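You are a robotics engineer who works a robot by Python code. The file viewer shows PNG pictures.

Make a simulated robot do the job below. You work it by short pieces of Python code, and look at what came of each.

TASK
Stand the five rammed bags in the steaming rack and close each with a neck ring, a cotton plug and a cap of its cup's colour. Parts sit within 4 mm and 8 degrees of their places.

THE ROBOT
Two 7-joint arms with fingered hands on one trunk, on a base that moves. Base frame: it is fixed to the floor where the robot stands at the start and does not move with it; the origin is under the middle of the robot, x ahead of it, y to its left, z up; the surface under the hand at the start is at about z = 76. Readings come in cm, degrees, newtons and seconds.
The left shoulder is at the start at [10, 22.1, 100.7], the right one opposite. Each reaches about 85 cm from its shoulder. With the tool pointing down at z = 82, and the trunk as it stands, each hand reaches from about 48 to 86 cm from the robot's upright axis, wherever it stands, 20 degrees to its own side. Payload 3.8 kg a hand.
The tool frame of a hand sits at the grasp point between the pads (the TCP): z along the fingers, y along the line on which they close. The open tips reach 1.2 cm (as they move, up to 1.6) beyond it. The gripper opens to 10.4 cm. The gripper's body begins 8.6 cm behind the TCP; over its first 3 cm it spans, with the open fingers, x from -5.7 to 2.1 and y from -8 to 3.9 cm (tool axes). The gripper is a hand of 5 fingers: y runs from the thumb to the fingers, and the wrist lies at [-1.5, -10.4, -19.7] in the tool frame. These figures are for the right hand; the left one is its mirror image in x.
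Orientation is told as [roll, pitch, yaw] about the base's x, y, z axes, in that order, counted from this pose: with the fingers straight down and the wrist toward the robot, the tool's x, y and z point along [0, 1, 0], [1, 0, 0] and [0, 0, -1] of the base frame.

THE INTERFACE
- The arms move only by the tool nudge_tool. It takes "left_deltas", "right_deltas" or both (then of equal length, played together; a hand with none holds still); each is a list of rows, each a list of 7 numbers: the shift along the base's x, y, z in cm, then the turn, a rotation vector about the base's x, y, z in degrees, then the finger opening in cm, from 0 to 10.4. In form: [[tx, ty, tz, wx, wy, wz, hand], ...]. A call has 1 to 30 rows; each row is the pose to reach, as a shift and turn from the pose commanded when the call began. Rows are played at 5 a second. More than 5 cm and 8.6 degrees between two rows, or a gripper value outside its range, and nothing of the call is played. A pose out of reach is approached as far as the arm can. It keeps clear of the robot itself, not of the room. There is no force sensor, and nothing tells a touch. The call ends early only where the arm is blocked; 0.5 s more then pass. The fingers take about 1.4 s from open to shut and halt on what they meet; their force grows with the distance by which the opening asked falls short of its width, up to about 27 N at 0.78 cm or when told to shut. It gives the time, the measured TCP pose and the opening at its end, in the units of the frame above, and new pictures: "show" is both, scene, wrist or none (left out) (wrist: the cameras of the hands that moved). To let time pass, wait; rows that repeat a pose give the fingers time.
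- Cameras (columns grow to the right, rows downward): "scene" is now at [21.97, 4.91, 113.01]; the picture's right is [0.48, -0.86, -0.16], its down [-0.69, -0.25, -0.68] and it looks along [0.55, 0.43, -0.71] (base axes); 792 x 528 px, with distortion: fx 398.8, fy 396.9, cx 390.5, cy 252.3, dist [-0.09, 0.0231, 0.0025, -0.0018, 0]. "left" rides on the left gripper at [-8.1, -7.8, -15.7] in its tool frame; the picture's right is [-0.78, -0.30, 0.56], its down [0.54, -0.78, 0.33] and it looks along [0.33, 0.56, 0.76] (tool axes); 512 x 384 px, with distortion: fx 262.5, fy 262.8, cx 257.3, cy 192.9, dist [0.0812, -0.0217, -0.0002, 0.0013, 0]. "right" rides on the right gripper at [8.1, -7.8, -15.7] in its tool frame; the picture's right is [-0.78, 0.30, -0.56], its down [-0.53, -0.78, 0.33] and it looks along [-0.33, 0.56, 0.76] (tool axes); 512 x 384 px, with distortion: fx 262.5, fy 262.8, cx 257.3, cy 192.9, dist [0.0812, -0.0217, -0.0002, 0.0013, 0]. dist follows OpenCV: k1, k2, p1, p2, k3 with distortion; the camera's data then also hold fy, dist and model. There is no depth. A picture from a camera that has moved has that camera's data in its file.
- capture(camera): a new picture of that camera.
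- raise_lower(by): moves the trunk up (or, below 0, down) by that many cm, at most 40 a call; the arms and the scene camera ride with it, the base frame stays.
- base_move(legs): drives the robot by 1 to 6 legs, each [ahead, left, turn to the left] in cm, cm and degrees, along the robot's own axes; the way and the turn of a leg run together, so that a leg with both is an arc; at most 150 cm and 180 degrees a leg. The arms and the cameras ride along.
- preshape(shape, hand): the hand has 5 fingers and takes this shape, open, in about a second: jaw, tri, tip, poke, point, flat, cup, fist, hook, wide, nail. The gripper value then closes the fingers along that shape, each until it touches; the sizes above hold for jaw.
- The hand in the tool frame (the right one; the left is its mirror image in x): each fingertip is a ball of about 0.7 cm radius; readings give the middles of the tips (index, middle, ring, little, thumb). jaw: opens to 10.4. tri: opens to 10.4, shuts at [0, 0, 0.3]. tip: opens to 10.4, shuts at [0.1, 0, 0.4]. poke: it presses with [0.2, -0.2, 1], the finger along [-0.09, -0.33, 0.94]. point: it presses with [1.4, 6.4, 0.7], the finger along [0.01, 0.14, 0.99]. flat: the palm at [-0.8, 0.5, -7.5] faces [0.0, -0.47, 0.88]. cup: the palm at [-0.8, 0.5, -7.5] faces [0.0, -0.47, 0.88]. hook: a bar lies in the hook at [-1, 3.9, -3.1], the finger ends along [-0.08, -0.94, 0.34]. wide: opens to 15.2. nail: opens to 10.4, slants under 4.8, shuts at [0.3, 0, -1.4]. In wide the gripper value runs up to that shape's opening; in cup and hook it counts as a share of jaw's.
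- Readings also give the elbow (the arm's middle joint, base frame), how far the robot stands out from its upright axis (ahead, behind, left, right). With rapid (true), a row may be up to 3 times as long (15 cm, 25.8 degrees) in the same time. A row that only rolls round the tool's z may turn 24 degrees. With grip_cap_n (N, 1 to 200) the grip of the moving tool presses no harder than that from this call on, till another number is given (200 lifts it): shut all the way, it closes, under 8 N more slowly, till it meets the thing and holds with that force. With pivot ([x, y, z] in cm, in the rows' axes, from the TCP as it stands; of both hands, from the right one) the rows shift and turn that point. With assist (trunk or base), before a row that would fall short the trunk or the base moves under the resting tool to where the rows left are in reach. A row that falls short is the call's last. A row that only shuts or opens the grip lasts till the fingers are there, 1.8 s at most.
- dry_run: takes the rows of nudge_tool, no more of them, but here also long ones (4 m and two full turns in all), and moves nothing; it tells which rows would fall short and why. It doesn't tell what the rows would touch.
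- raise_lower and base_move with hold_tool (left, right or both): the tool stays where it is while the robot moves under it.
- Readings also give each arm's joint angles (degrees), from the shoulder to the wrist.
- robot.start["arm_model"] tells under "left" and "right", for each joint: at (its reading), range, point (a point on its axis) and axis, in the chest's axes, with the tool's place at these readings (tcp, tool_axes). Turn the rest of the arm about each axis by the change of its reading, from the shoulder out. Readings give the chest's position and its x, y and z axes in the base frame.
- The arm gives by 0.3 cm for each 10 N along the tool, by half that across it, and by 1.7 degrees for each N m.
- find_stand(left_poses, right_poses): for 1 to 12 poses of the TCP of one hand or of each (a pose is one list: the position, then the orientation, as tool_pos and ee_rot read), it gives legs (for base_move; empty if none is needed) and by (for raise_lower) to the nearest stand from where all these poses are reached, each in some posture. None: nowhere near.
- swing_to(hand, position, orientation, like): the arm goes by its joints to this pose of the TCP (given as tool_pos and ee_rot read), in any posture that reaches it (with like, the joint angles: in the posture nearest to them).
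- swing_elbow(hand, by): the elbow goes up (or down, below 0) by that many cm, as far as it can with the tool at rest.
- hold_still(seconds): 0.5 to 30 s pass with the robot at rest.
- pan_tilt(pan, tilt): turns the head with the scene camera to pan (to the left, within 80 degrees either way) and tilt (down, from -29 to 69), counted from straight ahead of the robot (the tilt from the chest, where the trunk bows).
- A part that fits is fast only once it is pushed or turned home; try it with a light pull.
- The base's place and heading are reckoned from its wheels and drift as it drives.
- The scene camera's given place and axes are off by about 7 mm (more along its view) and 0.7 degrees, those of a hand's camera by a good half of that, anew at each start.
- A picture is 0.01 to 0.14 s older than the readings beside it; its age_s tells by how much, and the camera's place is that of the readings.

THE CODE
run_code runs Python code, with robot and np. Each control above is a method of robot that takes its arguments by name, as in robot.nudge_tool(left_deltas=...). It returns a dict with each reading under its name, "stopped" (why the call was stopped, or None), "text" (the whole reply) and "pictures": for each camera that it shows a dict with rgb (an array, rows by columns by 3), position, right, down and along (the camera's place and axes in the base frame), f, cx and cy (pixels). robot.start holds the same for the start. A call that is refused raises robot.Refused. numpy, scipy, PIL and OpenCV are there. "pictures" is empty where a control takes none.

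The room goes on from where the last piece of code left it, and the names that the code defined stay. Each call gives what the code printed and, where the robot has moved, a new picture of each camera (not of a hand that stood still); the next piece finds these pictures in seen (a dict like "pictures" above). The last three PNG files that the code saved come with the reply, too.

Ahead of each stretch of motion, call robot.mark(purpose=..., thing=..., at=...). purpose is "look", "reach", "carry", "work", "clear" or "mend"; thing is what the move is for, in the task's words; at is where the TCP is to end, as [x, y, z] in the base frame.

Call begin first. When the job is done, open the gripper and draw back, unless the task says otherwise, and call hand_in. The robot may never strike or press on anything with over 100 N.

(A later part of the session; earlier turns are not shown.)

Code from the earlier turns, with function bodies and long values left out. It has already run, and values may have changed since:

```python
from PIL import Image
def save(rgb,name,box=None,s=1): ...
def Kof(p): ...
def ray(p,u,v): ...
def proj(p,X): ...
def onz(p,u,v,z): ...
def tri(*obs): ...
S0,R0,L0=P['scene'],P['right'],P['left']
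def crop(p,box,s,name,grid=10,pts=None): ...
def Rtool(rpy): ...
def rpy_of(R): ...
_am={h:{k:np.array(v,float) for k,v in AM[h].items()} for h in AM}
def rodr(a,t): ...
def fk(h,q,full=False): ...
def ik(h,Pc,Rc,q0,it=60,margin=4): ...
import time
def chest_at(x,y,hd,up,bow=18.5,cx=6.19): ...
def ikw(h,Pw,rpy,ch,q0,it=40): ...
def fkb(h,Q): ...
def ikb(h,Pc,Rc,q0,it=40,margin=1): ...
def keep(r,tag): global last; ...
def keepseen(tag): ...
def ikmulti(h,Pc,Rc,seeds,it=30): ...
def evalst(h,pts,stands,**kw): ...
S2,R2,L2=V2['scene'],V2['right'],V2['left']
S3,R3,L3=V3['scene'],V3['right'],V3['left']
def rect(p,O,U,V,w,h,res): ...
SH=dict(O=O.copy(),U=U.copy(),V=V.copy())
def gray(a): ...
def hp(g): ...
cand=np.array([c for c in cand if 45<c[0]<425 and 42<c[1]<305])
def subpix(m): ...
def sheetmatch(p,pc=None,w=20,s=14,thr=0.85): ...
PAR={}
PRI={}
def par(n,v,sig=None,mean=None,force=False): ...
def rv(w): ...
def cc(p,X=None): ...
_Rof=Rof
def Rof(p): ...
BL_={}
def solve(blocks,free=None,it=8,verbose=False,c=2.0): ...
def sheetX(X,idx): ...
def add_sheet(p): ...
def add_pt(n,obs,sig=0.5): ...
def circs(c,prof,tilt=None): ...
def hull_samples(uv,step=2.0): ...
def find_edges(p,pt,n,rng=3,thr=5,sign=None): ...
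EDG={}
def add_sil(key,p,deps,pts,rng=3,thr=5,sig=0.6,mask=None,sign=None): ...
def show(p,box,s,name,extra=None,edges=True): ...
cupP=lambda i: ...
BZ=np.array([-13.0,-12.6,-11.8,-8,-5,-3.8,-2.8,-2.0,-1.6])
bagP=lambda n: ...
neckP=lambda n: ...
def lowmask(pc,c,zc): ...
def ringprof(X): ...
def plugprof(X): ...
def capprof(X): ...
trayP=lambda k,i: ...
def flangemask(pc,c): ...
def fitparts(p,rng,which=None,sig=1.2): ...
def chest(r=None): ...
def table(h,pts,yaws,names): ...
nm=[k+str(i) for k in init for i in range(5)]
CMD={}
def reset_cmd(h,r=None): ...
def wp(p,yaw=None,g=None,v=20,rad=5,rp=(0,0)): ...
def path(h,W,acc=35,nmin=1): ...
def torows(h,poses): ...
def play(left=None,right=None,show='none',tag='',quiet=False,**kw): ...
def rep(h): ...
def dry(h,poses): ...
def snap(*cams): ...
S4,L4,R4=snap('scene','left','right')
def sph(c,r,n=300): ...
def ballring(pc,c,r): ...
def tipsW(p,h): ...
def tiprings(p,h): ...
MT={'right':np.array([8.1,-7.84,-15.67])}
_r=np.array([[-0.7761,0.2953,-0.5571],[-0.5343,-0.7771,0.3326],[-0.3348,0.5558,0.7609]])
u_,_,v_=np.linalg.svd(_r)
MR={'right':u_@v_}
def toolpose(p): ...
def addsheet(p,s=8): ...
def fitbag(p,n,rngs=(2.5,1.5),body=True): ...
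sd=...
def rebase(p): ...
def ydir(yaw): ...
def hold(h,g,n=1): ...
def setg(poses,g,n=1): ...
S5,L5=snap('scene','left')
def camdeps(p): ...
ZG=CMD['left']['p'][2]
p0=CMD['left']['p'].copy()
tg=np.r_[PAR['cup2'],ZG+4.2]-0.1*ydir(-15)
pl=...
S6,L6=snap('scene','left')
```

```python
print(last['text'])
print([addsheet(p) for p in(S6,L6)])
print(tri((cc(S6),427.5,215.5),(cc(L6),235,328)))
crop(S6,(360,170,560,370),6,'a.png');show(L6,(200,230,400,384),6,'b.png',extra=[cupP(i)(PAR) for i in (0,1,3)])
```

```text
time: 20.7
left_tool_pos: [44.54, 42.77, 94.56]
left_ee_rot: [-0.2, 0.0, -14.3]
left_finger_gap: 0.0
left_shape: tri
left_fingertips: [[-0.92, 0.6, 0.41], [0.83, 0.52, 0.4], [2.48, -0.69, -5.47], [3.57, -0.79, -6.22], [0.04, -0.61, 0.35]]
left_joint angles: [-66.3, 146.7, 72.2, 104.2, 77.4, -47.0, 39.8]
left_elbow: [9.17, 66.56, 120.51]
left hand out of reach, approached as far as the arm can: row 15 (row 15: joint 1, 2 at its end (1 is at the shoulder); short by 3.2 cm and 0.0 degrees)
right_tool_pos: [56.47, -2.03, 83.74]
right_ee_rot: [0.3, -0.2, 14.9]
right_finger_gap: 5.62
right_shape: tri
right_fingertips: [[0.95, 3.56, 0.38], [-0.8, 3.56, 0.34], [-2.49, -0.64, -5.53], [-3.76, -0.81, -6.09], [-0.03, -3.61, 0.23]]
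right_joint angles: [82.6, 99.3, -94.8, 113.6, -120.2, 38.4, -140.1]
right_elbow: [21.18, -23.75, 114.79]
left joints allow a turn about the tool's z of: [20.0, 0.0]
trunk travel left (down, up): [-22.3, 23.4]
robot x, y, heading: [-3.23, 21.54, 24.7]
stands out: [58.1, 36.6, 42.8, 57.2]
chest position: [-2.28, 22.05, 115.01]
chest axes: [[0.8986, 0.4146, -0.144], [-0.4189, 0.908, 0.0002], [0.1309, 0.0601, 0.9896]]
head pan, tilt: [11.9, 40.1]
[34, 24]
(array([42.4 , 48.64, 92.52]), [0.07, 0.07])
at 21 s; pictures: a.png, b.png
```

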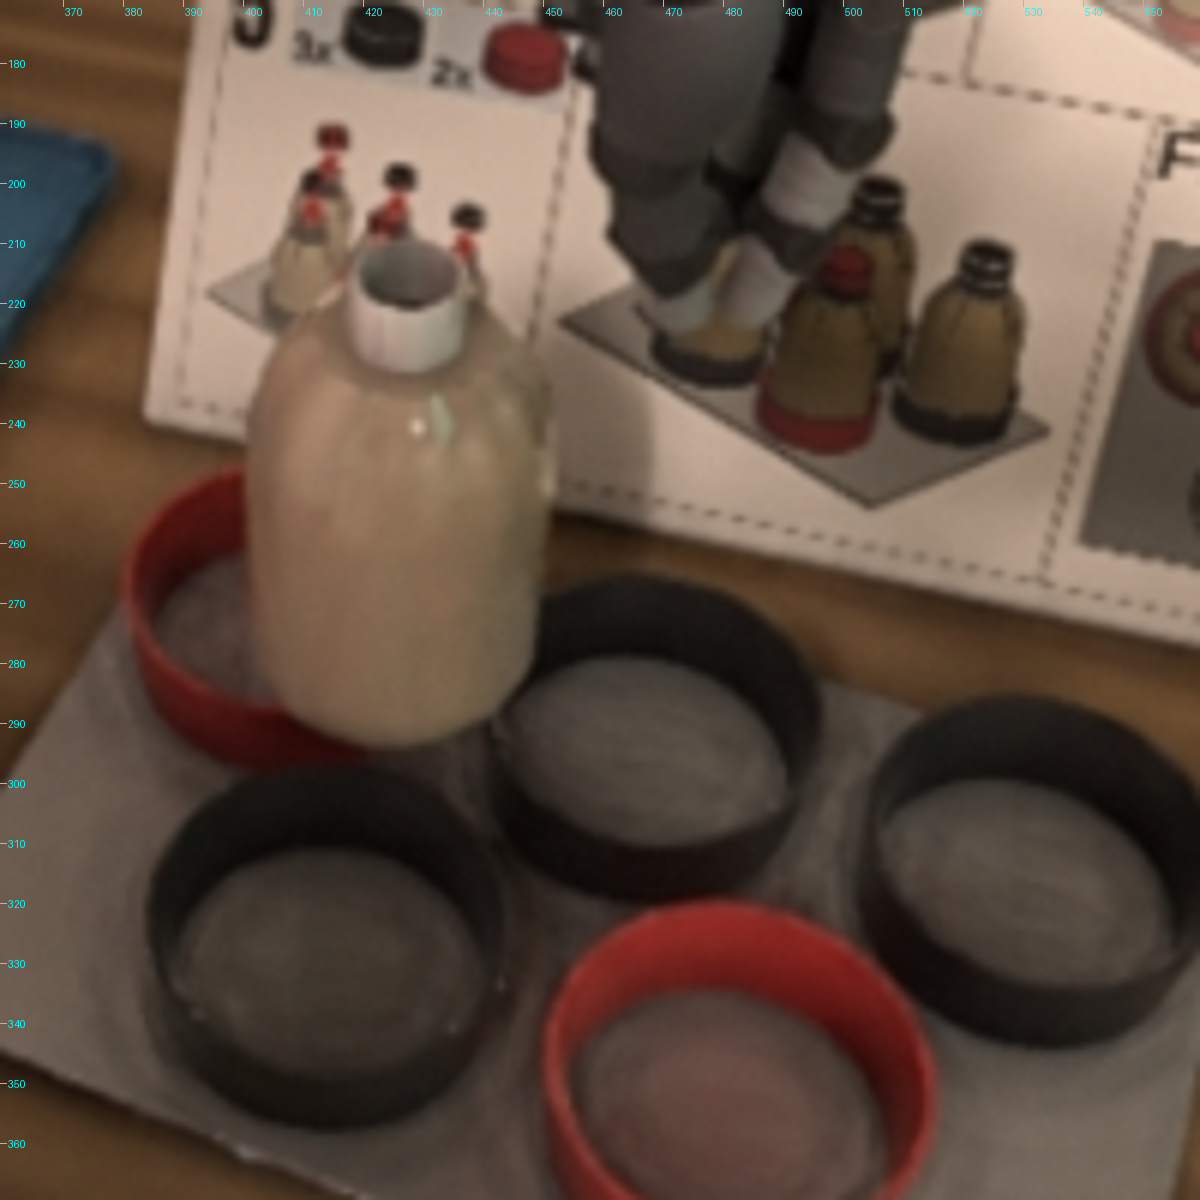

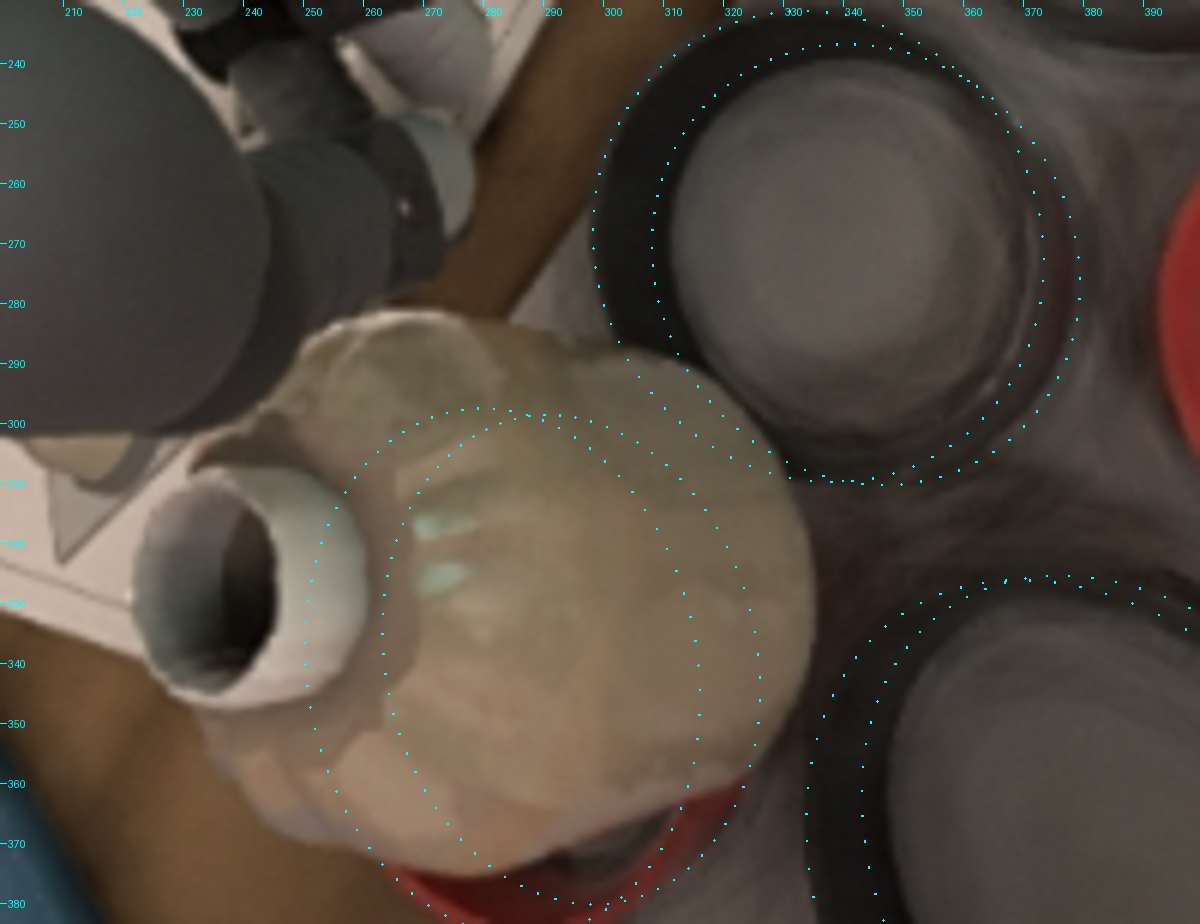

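```python
def sols(h,Pw,yaw,n=150,seed=0,ch=None):
    c,A=ch or chest();m=_am[h];rs=np.random.RandomState(seed);Q0=rs.uniform(m['range'][:,0],m['range'][:,1],(n,7))
    Q,e,mg,pts=ikb(h,np.tile(A.T@(np.array(Pw)-c),(n,1)),np.tile(A.T@Rtool([0,0,yaw]),(n,1,1)),Q0,80)
    out=[]
    for i in np.argsort(-mg):
        if e[i]<0.2 and all(np.abs(Q[i]-o[0]).max()>25 for o in out): out.append((Q[i],mg[i],c+A@pts[i,3]))
    return out
for nme,Pw,yaw in[('now',[42.4,48.6,100],0),('cup2',[46.85,32.56,86],0),('cup4',[37,35.8,86],11),('cup3',[35,45.6,86],11),('E',[44.3,86.9,86],20),('A',[25.5,68.7,86],-20),('B',[21.5,81,86],0)]:
    print(nme)
    for q,m,el in sols('left',Pw,yaw)[:5]: print('  ',np.round(q),round(m),np.round(el))
```

```text
now
   [ 113.   43.  -98.  109. -106.   62. -132.] 35 [  5.  69. 120.]
   [100.  43. -83. 109.  68. -70.  45.] 35 [  6.  70. 115.]
   [-51. 141.  64. 109.  82. -51.  51.] 6 [  5.  68. 126.]
   [ -51.  141.   64.  109.  -98.   50. -129.] 6 [  5.  68. 126.]
cup2
   [ 86.  15. -91.  95.  45. -68.  64.] 38 [ 16.  60. 108.]
   [ 102.   12. -108.   95. -125.   57. -106.] 35 [ 17.  59. 115.]
cup4
   [ 107.   23. -113.  119. -132.   69.  -83.] 25 [ 14.  63. 117.]
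   [ 87.  27. -96. 119.  39. -80.  84.] 25 [ 12.  65. 109.]
   [ 22.  -2. -41. 119.  -9. -98.  25.] 17 [ 1. 45. 87.]
   [  14.  -11.  -36.  119.  161.   95. -166.] 3 [-0. 39. 87.]
cup3
   [ 101.   45. -109.  126. -137.   65.  -98.] 18 [  5.  70. 115.]
   [ 79.  47. -87. 126.  38. -74.  71.] 18 [  3.  70. 107.]
   [ 53.  41. -61. 126.  30. -84.  56.] 18 [ 1. 67. 99.]
   [-59. 144.  51. 126.  47. -54.  95.] 3 [  7.  68. 122.]
   [ -59.  144.   51.  126. -133.   54.  -85.] 3 [  7.  68. 122.]
E
   [ 71.  38. -45.  47.  60. -57.  -7.] 45 [  6.  68. 105.]
   [ 81.  43. -70.  47.  78. -50.  -4.] 45 [  5.  69. 108.]
   [ 64.  29. -19.  47.  41. -64. -14.] 45 [  7.  66. 102.]
   [ 63.  18.   7.  47.  19. -69. -24.] 41 [ 10.  62. 101.]
   [ 80.  -3.  68.  47. -35. -66. -49.] 20 [ 17.  56. 106.]
A
   [ 72.  86. -77. 113.  99. -43. -26.] 31 [-16.  72. 113.]
   [  9.  64.  -1. 113.  81. -65. -26.] 31 [-16.  69. 102.]
   [-27. 102.  15. 113. 110. -33. -30.] 31 [-14.  72. 118.]
   [ 31.  84. -34. 113.  95. -47. -25.] 31 [-16.  72. 111.]
   [  13.   34.   12.  113. -119.   91.  145.] 24 [-11.  61.  91.]
B
   [ 73.  92. -79. 101. 103. -40. -24.] 43 [-19.  71. 114.]
   [  1.  61.  16. 101.  77. -67. -24.] 43 [-18.  68. 101.]
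   [ 37.  93. -46. 101. 105. -38. -25.] 43 [-18.  71. 115.]
   [-14. 121. -16. 101. -16.  19. 118.] 26 [-11.  70. 127.]
   [  15.   34.   26.  101. -126.   91.  145.] 24 [-10.  62.  91.]
at 21 s; pictures: none, as the robot has not moved
```

```python
def drop(pic=None,key=None):
    for k in list(BL_):
        if (pic is None or k[1]==pic['name']) and (key is None or k[0]==key): BL_.pop(k);EDG.pop(k,None)
bagT=lambda n:(lambda X:circs(X[n][:3],[(z+(X['bagH'][0] if z<-11 else 0),r) for z,r in zip(BZ,X['bagR'])]+[(0,X['neckS'][0])],X[n][3:]))
neckT=lambda n:(lambda X:circs(X[n][:3],[(0,X['neckS'][0]),(-X['neckS'][1],X['neckS'][0])],X[n][3:]))
def fitheld(n,pics,rngs=(4,2.5,1.5),neck=True):
    for rng in rngs:
        for p in pics:
            add_sil('b'+n,p,[n],bagT(n),rng,thr=5,sig=1.2,mask=lowmask(cc(p),PAR[n][:3],-4))
            if neck: add_sil('k'+n,p,[n],neckT(n),min(rng,3),thr=6,sig=1.0,sign=[-.3,-.6,-.75])
        names=[p['name'] for p in pics]
        sd=solve([b for k,b in BL_.items() if k[1] in names],free=[n]+['e_'+a for a in names],it=4)
    top=PAR[n][:3];bot=top+rv(np.r_[PAR[n][3:],0])@[0,0,-12.9]
    print(n,'top',top,'tilt',PAR[n][3:],'bottom',bot,'sd',sd[n]);return top,bot
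def fitcups(p,ids,rng=2):
    for i in ids: add_sil('cup%d'%i,p,['cup%d'%i,'cupS'],cupP(i),rng,thr=7,sig=1.5)
fitcups(S6,[1,2,3,4]);fitcups(L6,[1,2,4])
par('h0',[42.4,48.64,92.5,0,0],[1,1,1,3,3],force=True)
fitheld('h0',[S6,L6]);print(PAR['e_'+S6['name']],PAR['e_'+L6['name']])
print(robot.dry_run(left_deltas=[[0,0,0,0,0,0,0]])['text']);print(tipsW(L6,'left'))
a=show(S6,(360,170,560,370),4,None);b=show(L6,(200,184,400,384),4,None);Image.fromarray(np.hstack([a,b])).save('a.png')
```

```text
h0 top [42.41 48.61 92.52] tilt [-0.03  0.12] bottom [42.39 48.6  79.62] sd [0.03 0.04 0.06 0.19 0.17]
[-0.02 -0.03 -0.   -0.02  0.02  0.02] [-0.03 -0.    0.03  0.08  0.03  0.11]
every row is in reach
left fingertips at the last pose, as now bent (base frame): [[44.9, 41.7, 94.2], [45.3, 43.4, 94.2], [44.5, 45.3, 100.1], [44.7, 46.4, 100.8], [44.0, 42.8, 94.3]]
[[ 44.89  41.73  94.15]
 [ 45.25  43.44  94.16]
 [ 44.49  45.36 100.02]
 [ 44.66  46.45 100.77]
 [ 43.96  42.96  94.21]]
at 21 s; pictures: scene, a.png
```

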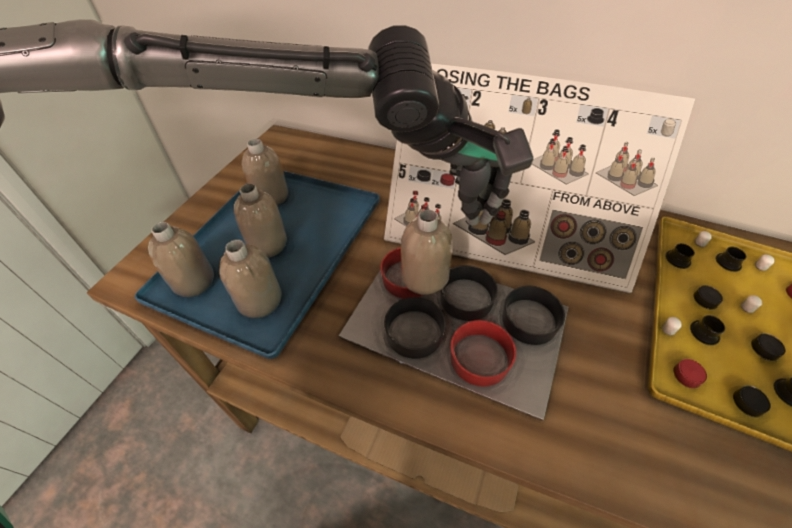

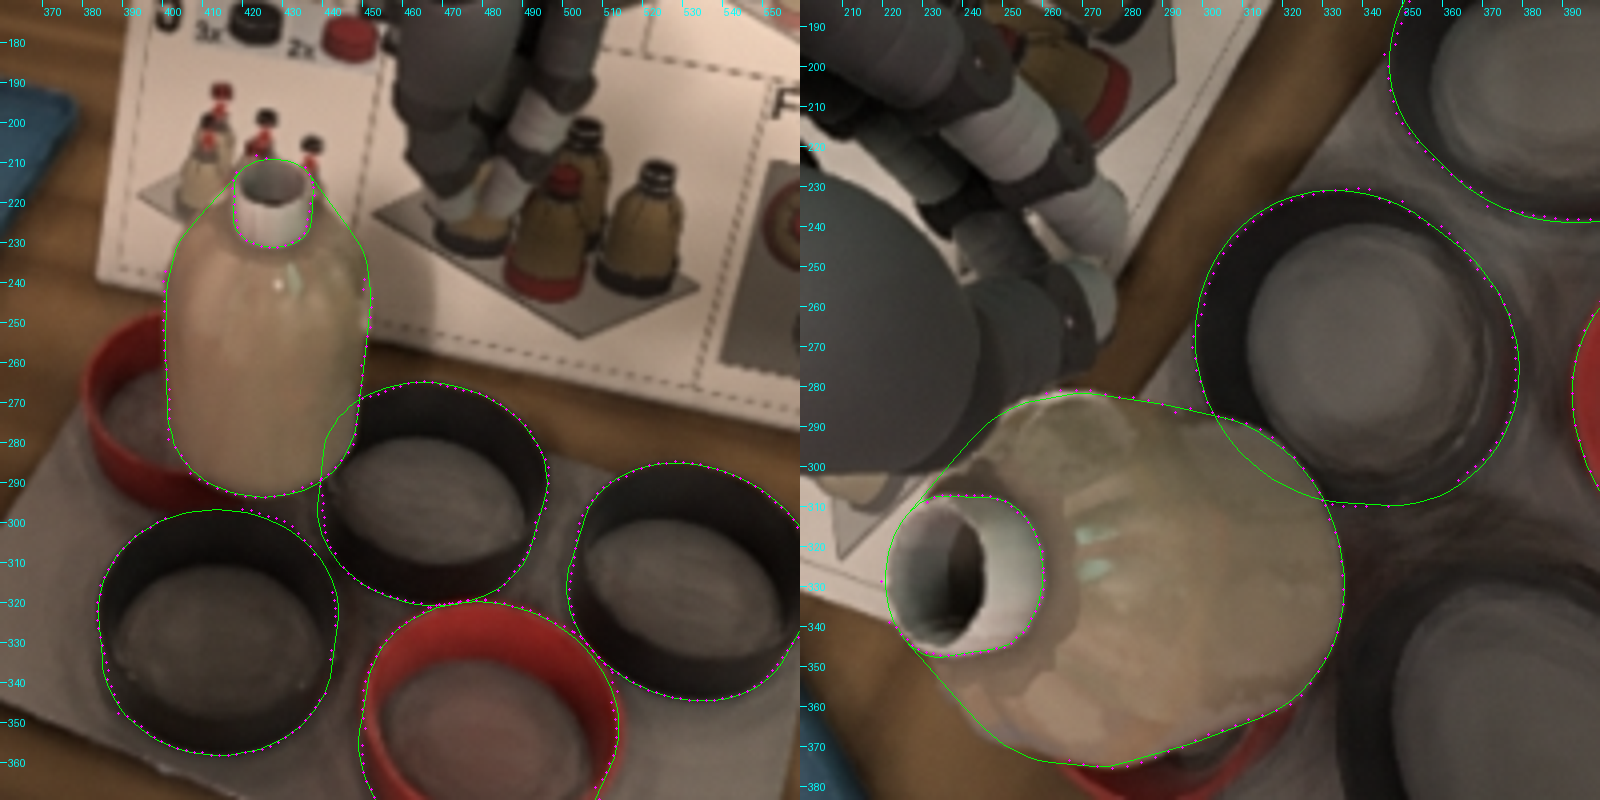

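```python
def check(h,poses):
    idx=np.unique(np.linspace(0,len(poses)-1,min(30,len(poses))).round().astype(int))
    t=robot.dry_run(**{h+'_deltas':torows(h,[poses[i] for i in idx])})['text']
    return t.startswith('every row is in reach'),t.split('\n')[0]
_play=play
def play(left=None,right=None,force=False,**kw):
    for h,s in(('left',left),('right',right)):
        if s and not force:
            ok,t=check(h,s)
            if not ok: print(t);raise RuntimeError('not in reach; nothing played')
    r=_play(left=left,right=right,**kw)
    if 'out of reach' in r['text']: print(r['text']);raise RuntimeError('fell short')
    return r
t,R=toolpose(L6);CMD['left']=dict(p=(t+np.array(last['left_tool_pos']))/2,R=Rtool((rpy_of(R)+last['left_ee_rot'])/2),g=0);print(t,CMD['left'])
c=PAR['h0'][:2]
for yaw in(-14,0,-30):
    W=[wp([44.0,44,97],yaw,6,v=8,rad=2),wp([*c,96.5],yaw,10.2,v=8,rad=2),wp([*c,87.8],yaw,9.5,v=8),wp([*c,88.8],yaw,0),wp([*PAR['cup0'],88.8],yaw,0),wp([*PAR['cup0'],84.7],yaw,0)]
    print(yaw,check('left',path('left',W)))
```

```text
[44.58 42.69 94.46] {'p': array([44.56, 42.73, 94.51]), 'R': array([[ 0.25,  0.97, -0.  ],
       [ 0.97, -0.25, -0.  ],
       [-0.  ,  0.  , -1.  ]]), 'g': 0}
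-14 (True, 'every row is in reach')
0 (True, 'every row is in reach')
-30 (True, 'every row is in reach')
at 21 s; pictures: scene
```

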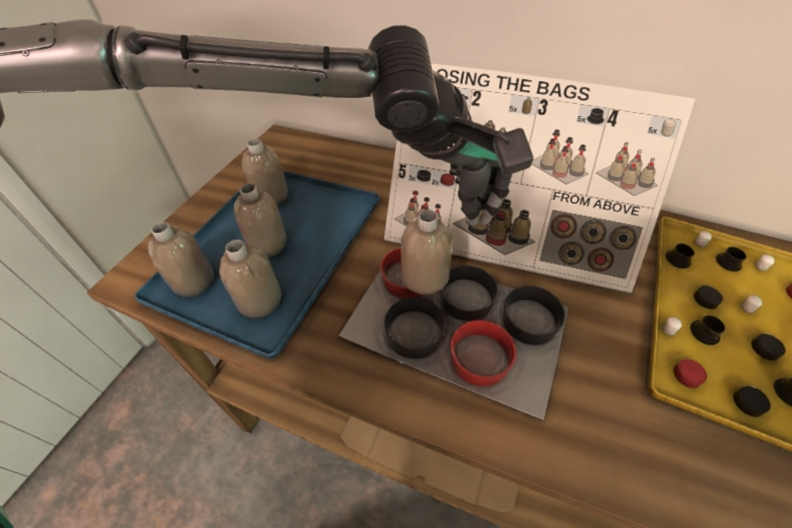

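```python
yaw=-14
tg=np.r_[c,87.8]-0.04*ydir(yaw)
robot.mark(purpose="mend",thing="the first rammed bag, which slipped onto the cup rims",at=tg.tolist())
W=[wp([44.0,44.2,96.6],yaw,5,v=6,rad=2),wp([*tg[:2],96.2],yaw,10.0,v=6,rad=1.5),wp(tg,yaw,9.6,v=7)]
play(left=path('left',W))
S7,L7=snap('scene','left');print(toolpose(L7)[0])
a=show(S7,(350,130,530,330),5,None,extra=[bagT('h0')(PAR)[::3]]);b=show(L7,(160,160,400,360),5,None,extra=[bagT('h0')(PAR)[::3]]);Image.fromarray(np.hstack([a,b])).save('a.png')
```

```text
left t 23.9 pos [42.17, 48.58, 87.89] err [-0.2  -0.04  0.09] rot [-0.1, 0.0, -14.1] gap 9.51 q [-62.5, 141.9, 55.7, 106.4, 73.8, -32.7, 40.6] chest z 115.05
   tips [[-0.88, 5.56, 0.39], [0.8, 5.54, 0.44], [2.47, -0.74, -5.51], [3.57, -0.79, -6.22], [0.0, -5.62, 0.28]]
[42.24 48.41 87.7 ]
at 24 s; pictures: scene, left
```

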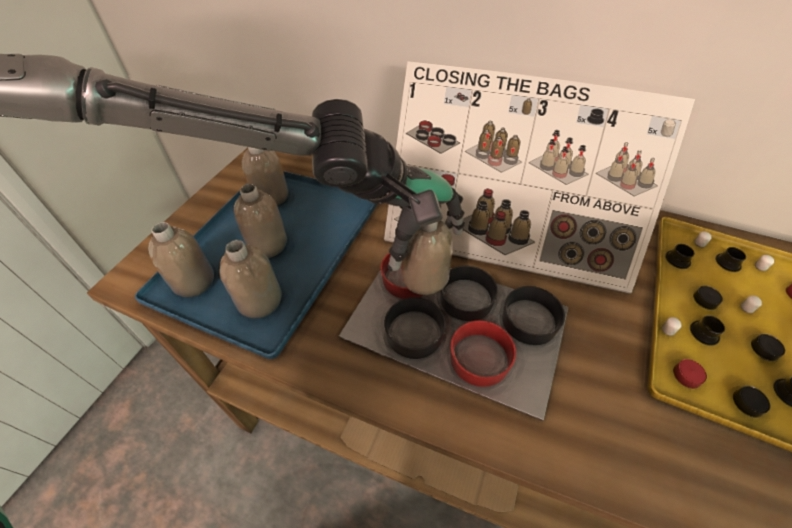

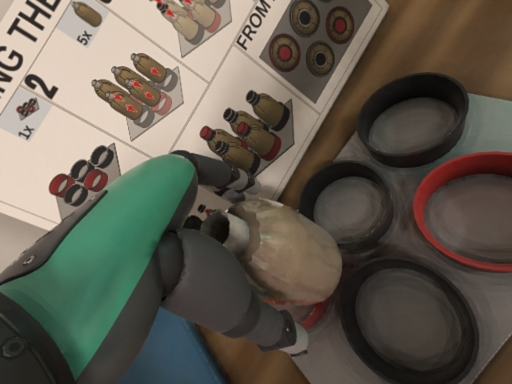

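```python
OFF={'left':[],'right':[]}
def actual(p=None,h=None):
    h=h or p['cam'];t=np.array(last[h+'_tool_pos'],float);e=np.array(last[h+'_ee_rot'],float)
    if p is not None:
        t2,R2=toolpose(p);t=(t+t2)/2;e=(e+rpy_of(R2))/2
    return t,e
def trim(p=None,h=None,k=0.6):
    h=h or p['cam'];t,e=actual(p,h);c=CMD[h];e0=rpy_of(c['R'])
    c['p']=c['p']+k*(t-c['p']);c['R']=Rtool(e0+k*(e-e0))
trim(L7,k=0.8)
robot.mark(purpose="mend",thing="the first rammed bag, into the far left cup of the steaming rack",at=[*map(float,PAR['cup0']),84.8])
R_=Rtool([0,0,yaw])
play(left=[(tg,R_,8.3),(tg,R_,0),(tg,R_,0)],grip_cap_n=200)
t2=np.r_[PAR['cup0'],88.6]-0.04*ydir(yaw)
play(left=path('left',[wp(tg+[0,0,1.0],v=6,rad=.8),wp(t2,v=6)]))
S8,L8=snap('scene','left');print([addsheet(p) for p in(S8,L8)]);fitcups(S8,[1,2,3,4]);fitcups(L8,[1,3])
par('h1',[*PAR['cup0'],93.3,0,0],[1,1,1,3,3],force=True)
fitheld('h1',[S8,L8],neck=False);print(PAR['cup0'],actual(L8))
a=show(S8,(330,130,510,330),4,None);b=show(L8,(160,160,400,360),4,None);Image.fromarray(np.hstack([a,b])).save('a.png')
```

```text
left t 25.6 pos [42.54, 48.54, 87.76] err [ 0.17 -0.08 -0.04] rot [-0.2, 0.0, -14.1] gap 6.29 q [-62.6, 142.1, 55.7, 105.9, 74.3, -32.6, 40.1] chest z 115.05
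   tips [[-0.95, 4.02, 0.41], [0.96, 4.08, 0.43], [2.47, -0.69, -5.93], [3.51, -0.76, -6.48], [0.02, -3.9, 0.34]]
left t 27.1 pos [43.17, 52.31, 88.68] err [0.16 0.09 0.08] rot [-0.2, 0.0, -14.1] gap 5.97 q [-61.9, 139.3, 55.4, 102.3, 83.3, -31.7, 28.3] chest z 115.05
   tips [[-0.95, 4.02, 0.41], [0.96, 4.08, 0.43], [2.49, -0.44, -6.45], [3.7, -0.47, -7.03], [0.02, -3.9, 0.34]]
[44, 21]
h1 top [43.28 52.44 93.3 ] tilt [-0.04  1.24] bottom [43.   52.43 80.4 ] sd [0.16 0.09 0.11 0.53 0.84]
[43.05 52.21] (array([43.17, 52.31, 88.67]), array([ -0.28,  -0.01, -14.04]))
at 27 s; pictures: scene, left, a.png
```

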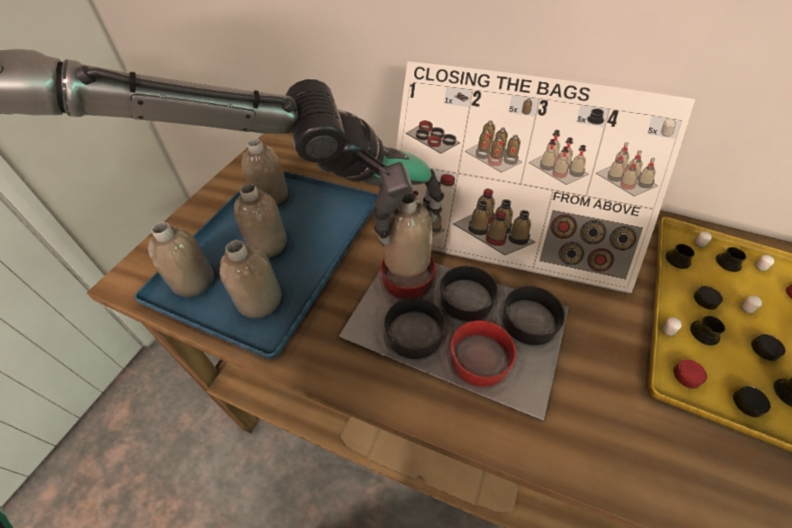

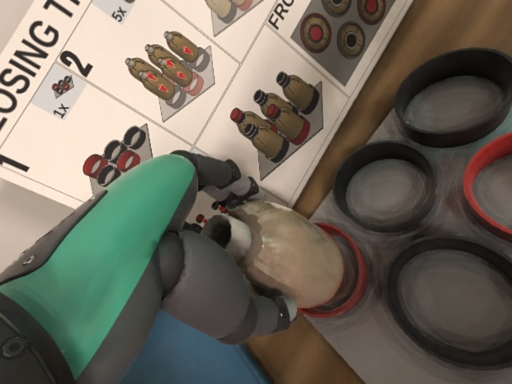

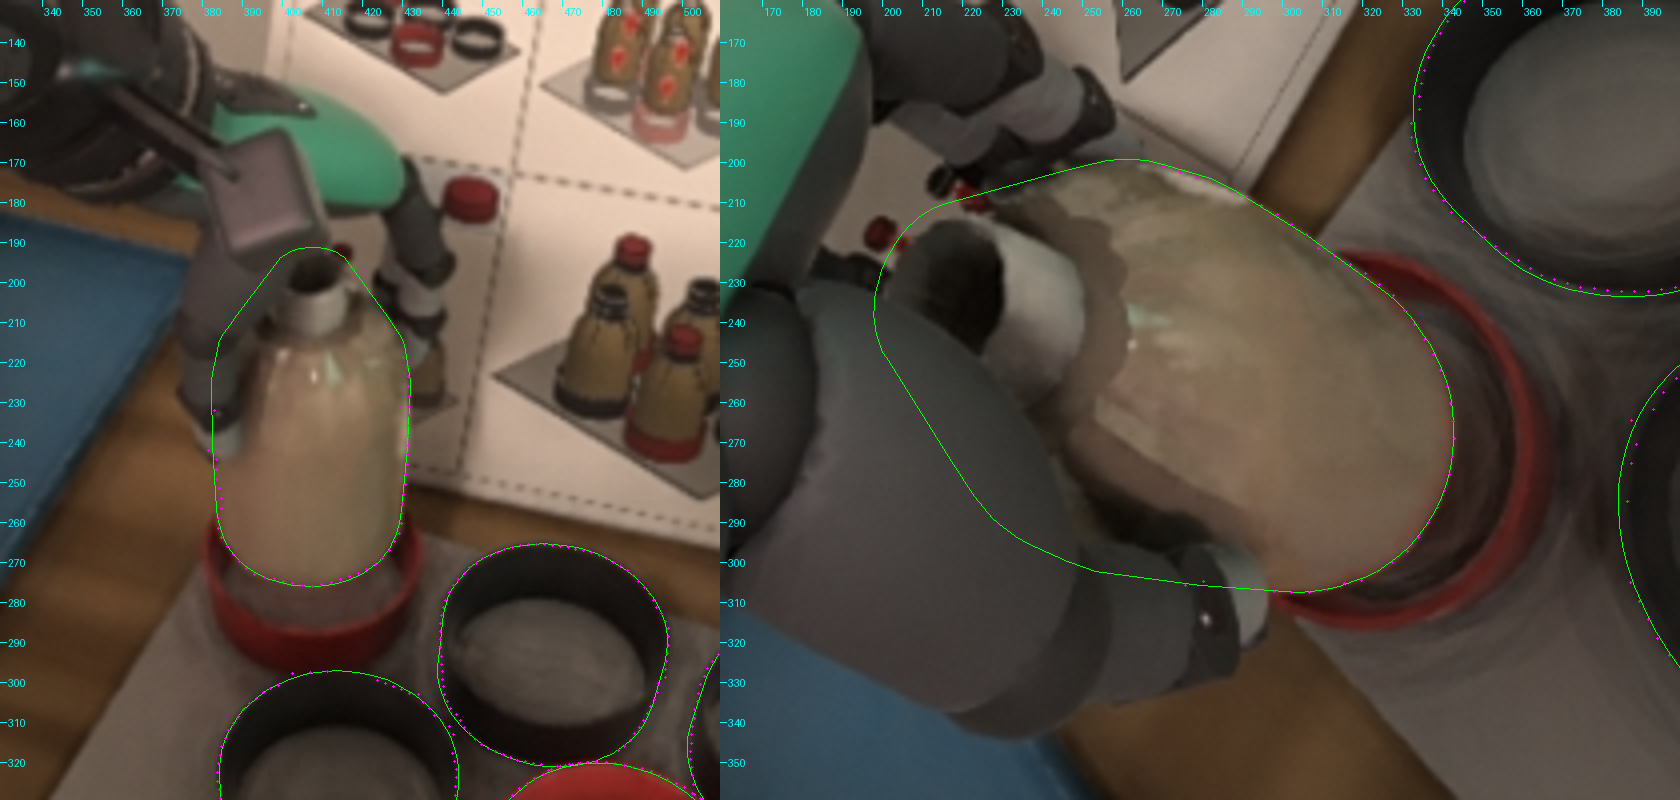

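```python
addsheet(S7);addsheet(L7);fitcups(S7,[1,2,3,4]);fitcups(L7,[1,2,3,4]);addsheet(S5);addsheet(L5);fitcups(S5,range(5))
def addneck(n,p,rng=3):
    add_sil('k'+n,p,[n],neckT(n),rng,thr=5,sig=1.0,sign=[-.3,-.6,-.75],mask=lowmask(cc(p),PAR[n][:3],-0.6))
for rng in(4,2):
    for p in(S8,L8):
        addneck('h1',p,rng);add_sil('bh1',p,['h1'],bagT('h1'),2,thr=5,sig=1.2,mask=lowmask(cc(p),PAR['h1'][:3],-7))
    t=time.time();sd=solve(list(BL_.values()),verbose=True,it=2)
print(time.time()-t)
for n in sd:
    if n[:2]=='m_' or n[0] in 'nh' or n[:3]=='cup' or n in('trayZ',): print(n,PAR[n],sd[n])
print(PAR['h1'][:3]+rv(np.r_[PAR['h1'][3:],0])@[0,0,-13])
a=show(S8,(330,130,510,330),4,None);b=show(L8,(160,160,400,360),4,None,extra=[cupP(0)(PAR)]);Image.fromarray(np.hstack([a,b])).save('a.png')
```

```text
n 11629 median|r| 0.18088494274888944 step 0.14781977886062334
n 11629 median|r| 0.18275669909951375 step 0.1929600161543334
5.237974405288696
m_scene [ 0.43 -0.37 -0.61 -0.18  0.05 -0.03] [0.09 0.13 0.12 0.06 0.07 0.07]
m_left [-0.25 -0.13  0.35 -0.48 -0.38  0.29] [0.11 0.11 0.13 0.08 0.07 0.08]
m_right [-0.41 -0.33 -0.07 -0.07  0.16  0.03] [0.12 0.11 0.13 0.08 0.09 0.1 ]
nA [25.54 68.68 89.35] [0.12 0.1  0.16]
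nB [21.49 81.07 89.34] [0.13 0.12 0.16]
nC [34.77 77.1  89.36] [0.13 0.11 0.16]
nD [48.08 73.39 89.31] [0.13 0.11 0.15]
nE [44.29 86.87 89.26] [0.16 0.13 0.18]
cup0 [43.04 52.22] [0.11 0.1 ]
cupS [76.46 79.45  4.22] [0.15 0.15 0.01]
cup1 [44.84 42.39] [0.11 0.09]
cup2 [46.82 32.56] [0.11 0.09]
cup3 [35.05 45.59] [0.1  0.09]
cup4 [37.05 35.8 ] [0.1  0.09]
neckS [1.28 1.56] [0.01 0.03]
trayZ [76.15] [0.15]
h0 [42.4  48.61 92.5  -0.01  0.17] [0.11 0.1  0.16 0.2  0.19]
h1 [42.89 52.37 93.43  0.12 -0.47] [0.13 0.1  0.17 0.2  0.28]
[42.99 52.4  80.43]
at 27 s; pictures: a.png
```

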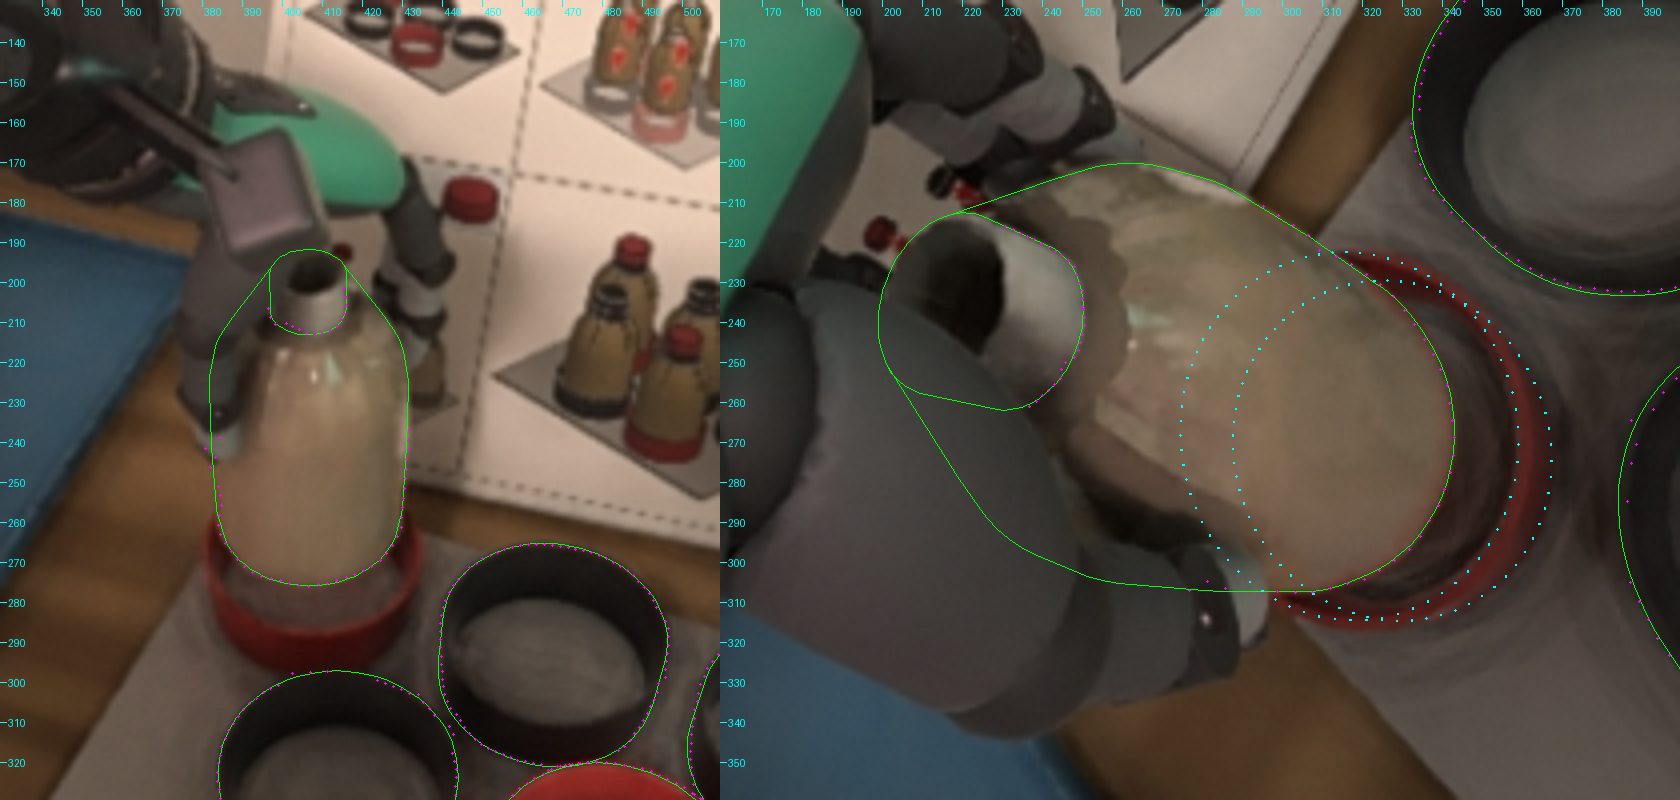

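```python
p0=CMD['left']['p'].copy();t3=p0+[0.05,-0.18,-4.08]
robot.mark(purpose="carry",thing="the first rammed bag, into the far left cup of the steaming rack",at=t3.tolist())
play(left=path('left',[wp([*t3[:2],p0[2]-0.7],v=5,rad=.5),wp(t3+[0,0,.6],v=6,rad=.3),wp(t3,v=2.5)]))
robot.mark(purpose="clear",thing="the first rammed bag",at=[t3[0],t3[1],97.0])
play(left=hold('left',8.8))
play(left=path('left',[wp([*t3[:2],97],g=9.6,v=14)]))
S9,L9=snap('scene','left');print([addsheet(p) for p in(S9,L9)]);fitcups(S9,[1,2,3,4]);fitcups(L9,[1,2,3,4])
par('b0',[*PAR['cup0'],89.46,0,0],[1,1,1,1,1],force=True)
def fitplaced(n,pics,rngs=(3,2,1.5)):
    for rng in rngs:
        for p in pics:
            pc=cc(p);m1=lowmask(pc,PAR[n][:3],-4);m2=lowmask(pc,PAR[n][:3],-9)
            add_sil('b'+n,p,[n],bagT(n),min(rng,2),thr=5,sig=2,mask=lambda pt,nn:m1(pt,nn)&~m2(pt,nn))
            add_sil('k'+n,p,[n],neckT(n),rng,thr=6,sig=.8,sign=[-.3,-.6,-.75])
        names=[p['name'] for p in pics]
        sd=solve([b for k,b in BL_.items() if k[1] in names],free=[n]+['e_'+a for a in names],it=4)
    print(n,PAR[n],'off cup',PAR[n][:2]-PAR['cup'+n[1]])
fitplaced('b0',[S9,L9])
a=show(S9,(330,130,510,330),4,None);b=show(L9,(200,160,440,360),4,None,extra=[cupP(0)(PAR)]);Image.fromarray(np.hstack([a,b])).save('a.png')
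```

```text
left t 28.4 pos [43.15, 52.1, 84.84] err [0.09 0.06 0.32] rot [-0.1, 0.0, -14.0] gap 5.96 q [-64.1, 142.1, 51.5, 100.6, 77.9, -26.8, 33.4] chest z 115.04
   tips [[-0.95, 4.02, 0.41], [0.96, 4.08, 0.43], [2.49, -0.44, -6.45], [3.7, -0.47, -7.03], [0.02, -3.9, 0.34]]
left t 29.9 pos [43.18, 52.1, 84.59] err [0.12 0.06 0.07] rot [-0.1, 0.0, -14.0] gap 8.92 q [-64.4, 142.1, 51.5, 100.4, 77.6, -26.6, 33.7] chest z 115.04
   tips [[-0.9, 5.13, 0.39], [0.88, 5.22, 0.37], [2.53, -0.68, -5.69], [3.63, -0.87, -6.29], [0.07, -5.19, 0.29]]
left t 32.0 pos [43.22, 51.97, 97.13] err [ 0.16 -0.07  0.13] rot [0.1, 0.2, -13.8] gap 9.59 q [-51.5, 138.6, 57.4, 103.0, 96.6, -39.3, 21.4] chest z 115.04
   tips [[-0.99, 5.57, 0.47], [0.92, 5.43, 0.32], [2.47, -0.71, -5.51], [3.67, -0.79, -6.22], [0.04, -5.51, 0.25]]
[47, 34]
b0 [43.02 52.17 89.55 -0.01 -0.3 ] off cup [-0.01 -0.05]
at 32 s; pictures: scene, left, a.png
```

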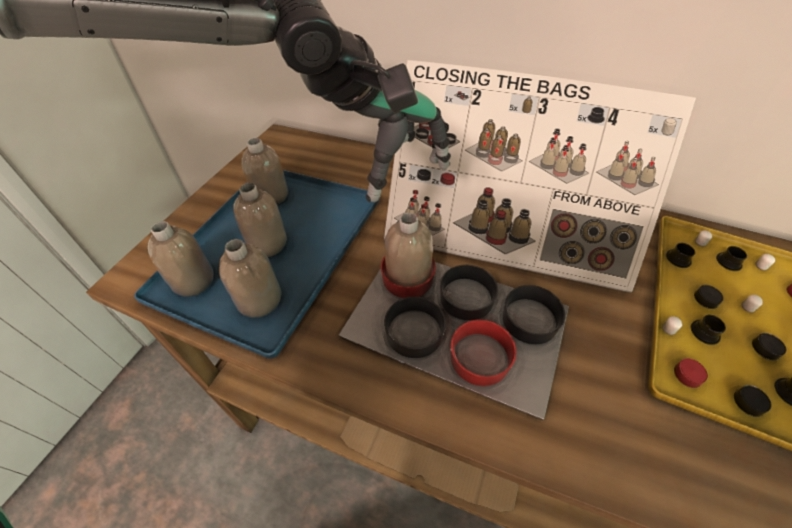

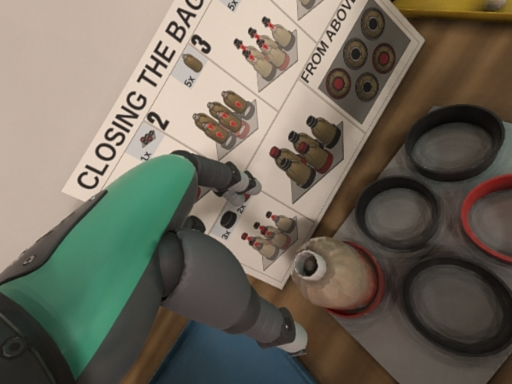

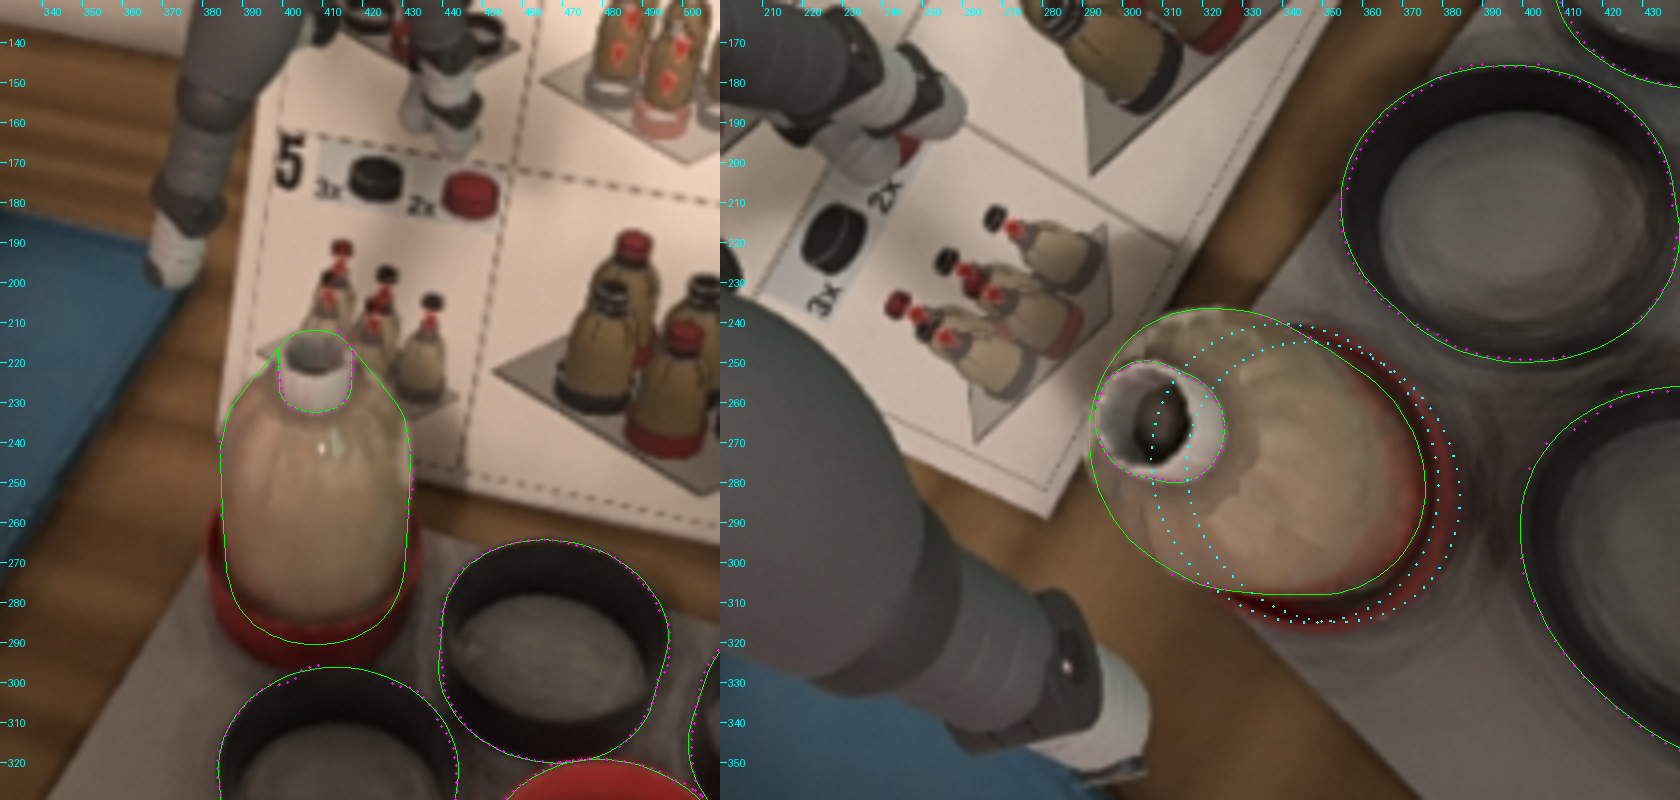

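```python
def simswing(h,q1,n=9):
    c,A=chest();q0=np.array(last[h+'_joint angles'])
    for t in np.linspace(0,1,n):
        p,R,pts,_=fk(h,q0+(np.array(q1)-q0)*t,True);print('  ',np.round(c+A@p,1),np.round(rpy_of(A@R)),'elbow',np.round(c+A@pts[3]))
for n,yaw in(('C',-10),('A',-25),('E',10)):
    so=sols('left',[*PAR['n'+n][:2],98],yaw,n=300)
    print(n)
    for q,m,el in so[:8]: print(np.round(q),round(m),np.round(el))
    q=[o for o in so if o[0][0]>55 and o[0][4]>0 and o[0][1]<80]
    if q: print('->',np.round(q[0][0]));simswing('left',q[0][0])
```

```text
C
[ 88.  69. -71.  87.  98. -63. -20.] 52 [ -7.  73. 113.]
[ 69.  64. -45.  87.  88. -71. -19.] 44 [ -6.  73. 109.]
[-40. 118.  40.  87. 126. -45. -29.] 26 [ -7.  72. 123.]
[  51.   36.   -1.   87. -124.   97.  152.] 18 [ 1. 67. 99.]
[-28. 131.  16.  87. -27.  37. 136.] 16 [ -4.  69. 129.]
[ 123.   68. -117.   87.  -67.   52.  157.] 15 [ -7.  73. 119.]
[130. -14. 126.  87.  94.  73.  76.] 9 [ 17.  50. 128.]
[ 130.  -14.  126.   87.  -86.  -73. -104.] 9 [ 17.  50. 128.]
-> [ 88.  69. -71.  87.  98. -63. -20.]
   [43.2 52.1 97.4] [  0.   0. -14.] elbow [  4.  68. 125.]
   [ 40.   67.8 102.4] [10. -1. -1.] elbow [ -3.  69. 128.]
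   [ 33.3  79.7 106.3] [13. -3. 10.] elbow [-10.  70. 128.]
   [ 26.2  87.1 106.8] [11. -4. 18.] elbow [-15.  70. 126.]
   [ 21.7  90.1 104.2] [ 6. -4. 22.] elbow [-18.  70. 121.]
   [ 21.3  89.6 100.3] [ 0. -3. 20.] elbow [-19.  71. 117.]
   [24.6 86.5 97.3] [-4. -2. 13.] elbow [-16.  72. 113.]
   [29.7 81.9 96.5] [-4. -2.  2.] elbow [-12.  73. 112.]
   [34.8 77.1 98. ] [ -0.   0. -10.] elbow [ -7.  73. 113.]
A
[ 89.  87. -75. 112. 108. -62. -28.] 32 [-16.  72. 115.]
[-16.  97.  26. 112. 114. -56. -30.] 32 [-16.  72. 118.]
[ 59.  86. -44. 112. 106. -64. -27.] 32 [-16.  72. 113.]
[ 30.  75.  -8. 112.  97. -74. -25.] 32 [-15.  72. 108.]
[ -1. 125.  -5. 112. -28.  37. 126.] 22 [-13.  68. 130.]
[102.  87. -88. 112. -71.  61. 152.] 20 [-16.  72. 115.]
[ 74.  86. -60. 112. -73.  63. 153.] 19 [-16.  72. 114.]
[147. -17. 135. 112.  84.  75.  52.] 6 [ 13.  46. 135.]
-> [147. -17. 135. 112.  84.  75.  52.]
   [43.2 52.1 97.4] [  0.   0. -14.] elbow [  4.  68. 125.]
   [ 42.5  58.3 134.7] [ -0. -49.  -7.] elbow [ -9.  70. 127.]
   [ 14.9  60.3 164.2] [ 163.  -79. -173.] elbow [-18.  70. 122.]
   [-25.9  60.2 166.2] [164. -28. 178.] elbow [-20.  71. 113.]
   [-54.8  62.9 139.2] [155.  23. 172.] elbow [-13.  71. 105.]
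   [-54.2  70.  102.5] [124.  68. 141.] elbow [ -1.  71. 105.]
   [-28.1  77.2  80.2] [ 9. 59. 23.] elbow [ 10.  67. 113.]
   [ 4.4 77.6 81.7] [-5. 24. -3.] elbow [ 15.  59. 125.]
   [25.5 68.7 98. ] [ -0.   0. -25.] elbow [ 13.  46. 135.]
E
[ 85.  39. -46.  43.  68. -70. -20.] 41 [  7.  69. 111.]
[ 94.  43. -72.  43.  87. -63. -18.] 41 [  6.  70. 114.]
[ 78.  29. -16.  43.  43. -78. -25.] 37 [  9.  67. 108.]
[ 78.  17.  15.  43.  14. -83. -35.] 32 [ 13.  63. 108.]
[ 84.   6.  43.  43. -15. -83. -46.] 29 [ 16.  60. 109.]
[ 94.  -1.  72.  43. -44. -78. -56.] 22 [ 18.  58. 113.]
[107.  -1. 102.  43. 108.  68. 118.] 22 [ 17.  58. 118.]
[  78.   30.  -18.   43. -136.   78.  155.] 17 [  9.  67. 108.]
-> [ 85.  39. -46.  43.  68. -70. -20.]
   [43.2 52.1 97.4] [  0.   0. -14.] elbow [  4.  68. 125.]
   [ 41.   73.3 106.2] [11. -7.  4.] elbow [ -4.  70. 127.]
   [ 31.6  89.7 112. ] [ 14. -13.  21.] elbow [-12.  71. 125.]
   [ 21.   99.9 111. ] [  9. -14.  35.] elbow [-16.  71. 121.]
   [ 15.2 104.2 104.4] [  2. -12.  43.] elbow [-18.  71. 115.]
   [ 16.8 103.7  96.4] [-5. -6. 43.] elbow [-15.  72. 109.]
   [24.6 99.6 91.5] [-9. -3. 36.] elbow [ -8.  72. 106.]
   [34.9 93.5 92. ] [-8. -1. 23.] elbow [ -1.  71. 107.]
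   [44.3 86.9 98. ] [-0. -0. 10.] elbow [  7.  69. 111.]
at 32 s; pictures: none, as the robot has not moved
```

```python
print('door foot',onz(cc(S3),150,345,0),onz(cc(S3),5,503,0))
robot.mark(purpose="reach",thing="the second rammed bag",at=[*map(float,PAR['nC'][:2]),84.6])
tgt=[*map(float,PAR['nC'][:2]),97.0]
r=keep(robot.swing_to(hand='left',position=tgt,orientation=[0,0,-10],like=[85,66,-66,87,95,-65,-20]),'swing');print(r['text'])
g=CMD['left']['g'];CMD['left']=dict(p=np.array(tgt),R=Rtool([0,0,-10]),g=g)
S10,L10=snap('scene','left');print(actual(L10))
show(L10,(130,130,512,384),4,'a.png',extra=[neckP('n'+n)(PAR) for n in 'ACE'])
```

```text
door foot [ 10.74 146.69   0.  ] [-46.39 134.86   0.  ]
time: 36.3
left_tool_pos: [34.73, 77.13, 97.2]
left_ee_rot: [-0.1, 0.1, -10.2]
left_finger_gap: 9.59
left_shape: tri
left_fingertips: [[-0.99, 5.57, 0.47], [0.92, 5.43, 0.32], [2.47, -0.71, -5.51], [3.67, -0.79, -6.22], [0.04, -5.51, 0.25]]
left_joint angles: [79.4, 67.5, -61.4, 86.6, 94.1, -65.6, -19.9]
left_elbow: [-6.65, 73.16, 111.12]
right_tool_pos: [56.46, -2.02, 83.81]
right_ee_rot: [0.3, -0.2, 14.9]
right_finger_gap: 5.62
right_shape: tri
right_fingertips: [[0.95, 3.56, 0.38], [-0.8, 3.56, 0.34], [-2.49, -0.64, -5.53], [-3.76, -0.81, -6.09], [-0.03, -3.61, 0.23]]
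right_joint angles: [82.8, 99.4, -94.7, 113.7, -120.0, 38.6, -140.3]
right_elbow: [21.29, -23.86, 114.53]
trunk travel left (down, up): [-22.3, 23.4]
robot x, y, heading: [-3.22, 21.55, 24.7]
stands out: [65.1, 36.6, 54.7, 57.2]
chest position: [-2.29, 22.02, 115.03]
chest axes: [[0.8984, 0.4145, -0.1448], [-0.4189, 0.908, 0.0001], [0.1316, 0.0606, 0.9895]]
head pan, tilt: [11.9, 40.1]
(array([34.73, 77.05, 97.11]), array([ -0.07,   0.17, -10.17]))
at 36 s; pictures: scene, left, a.png
```

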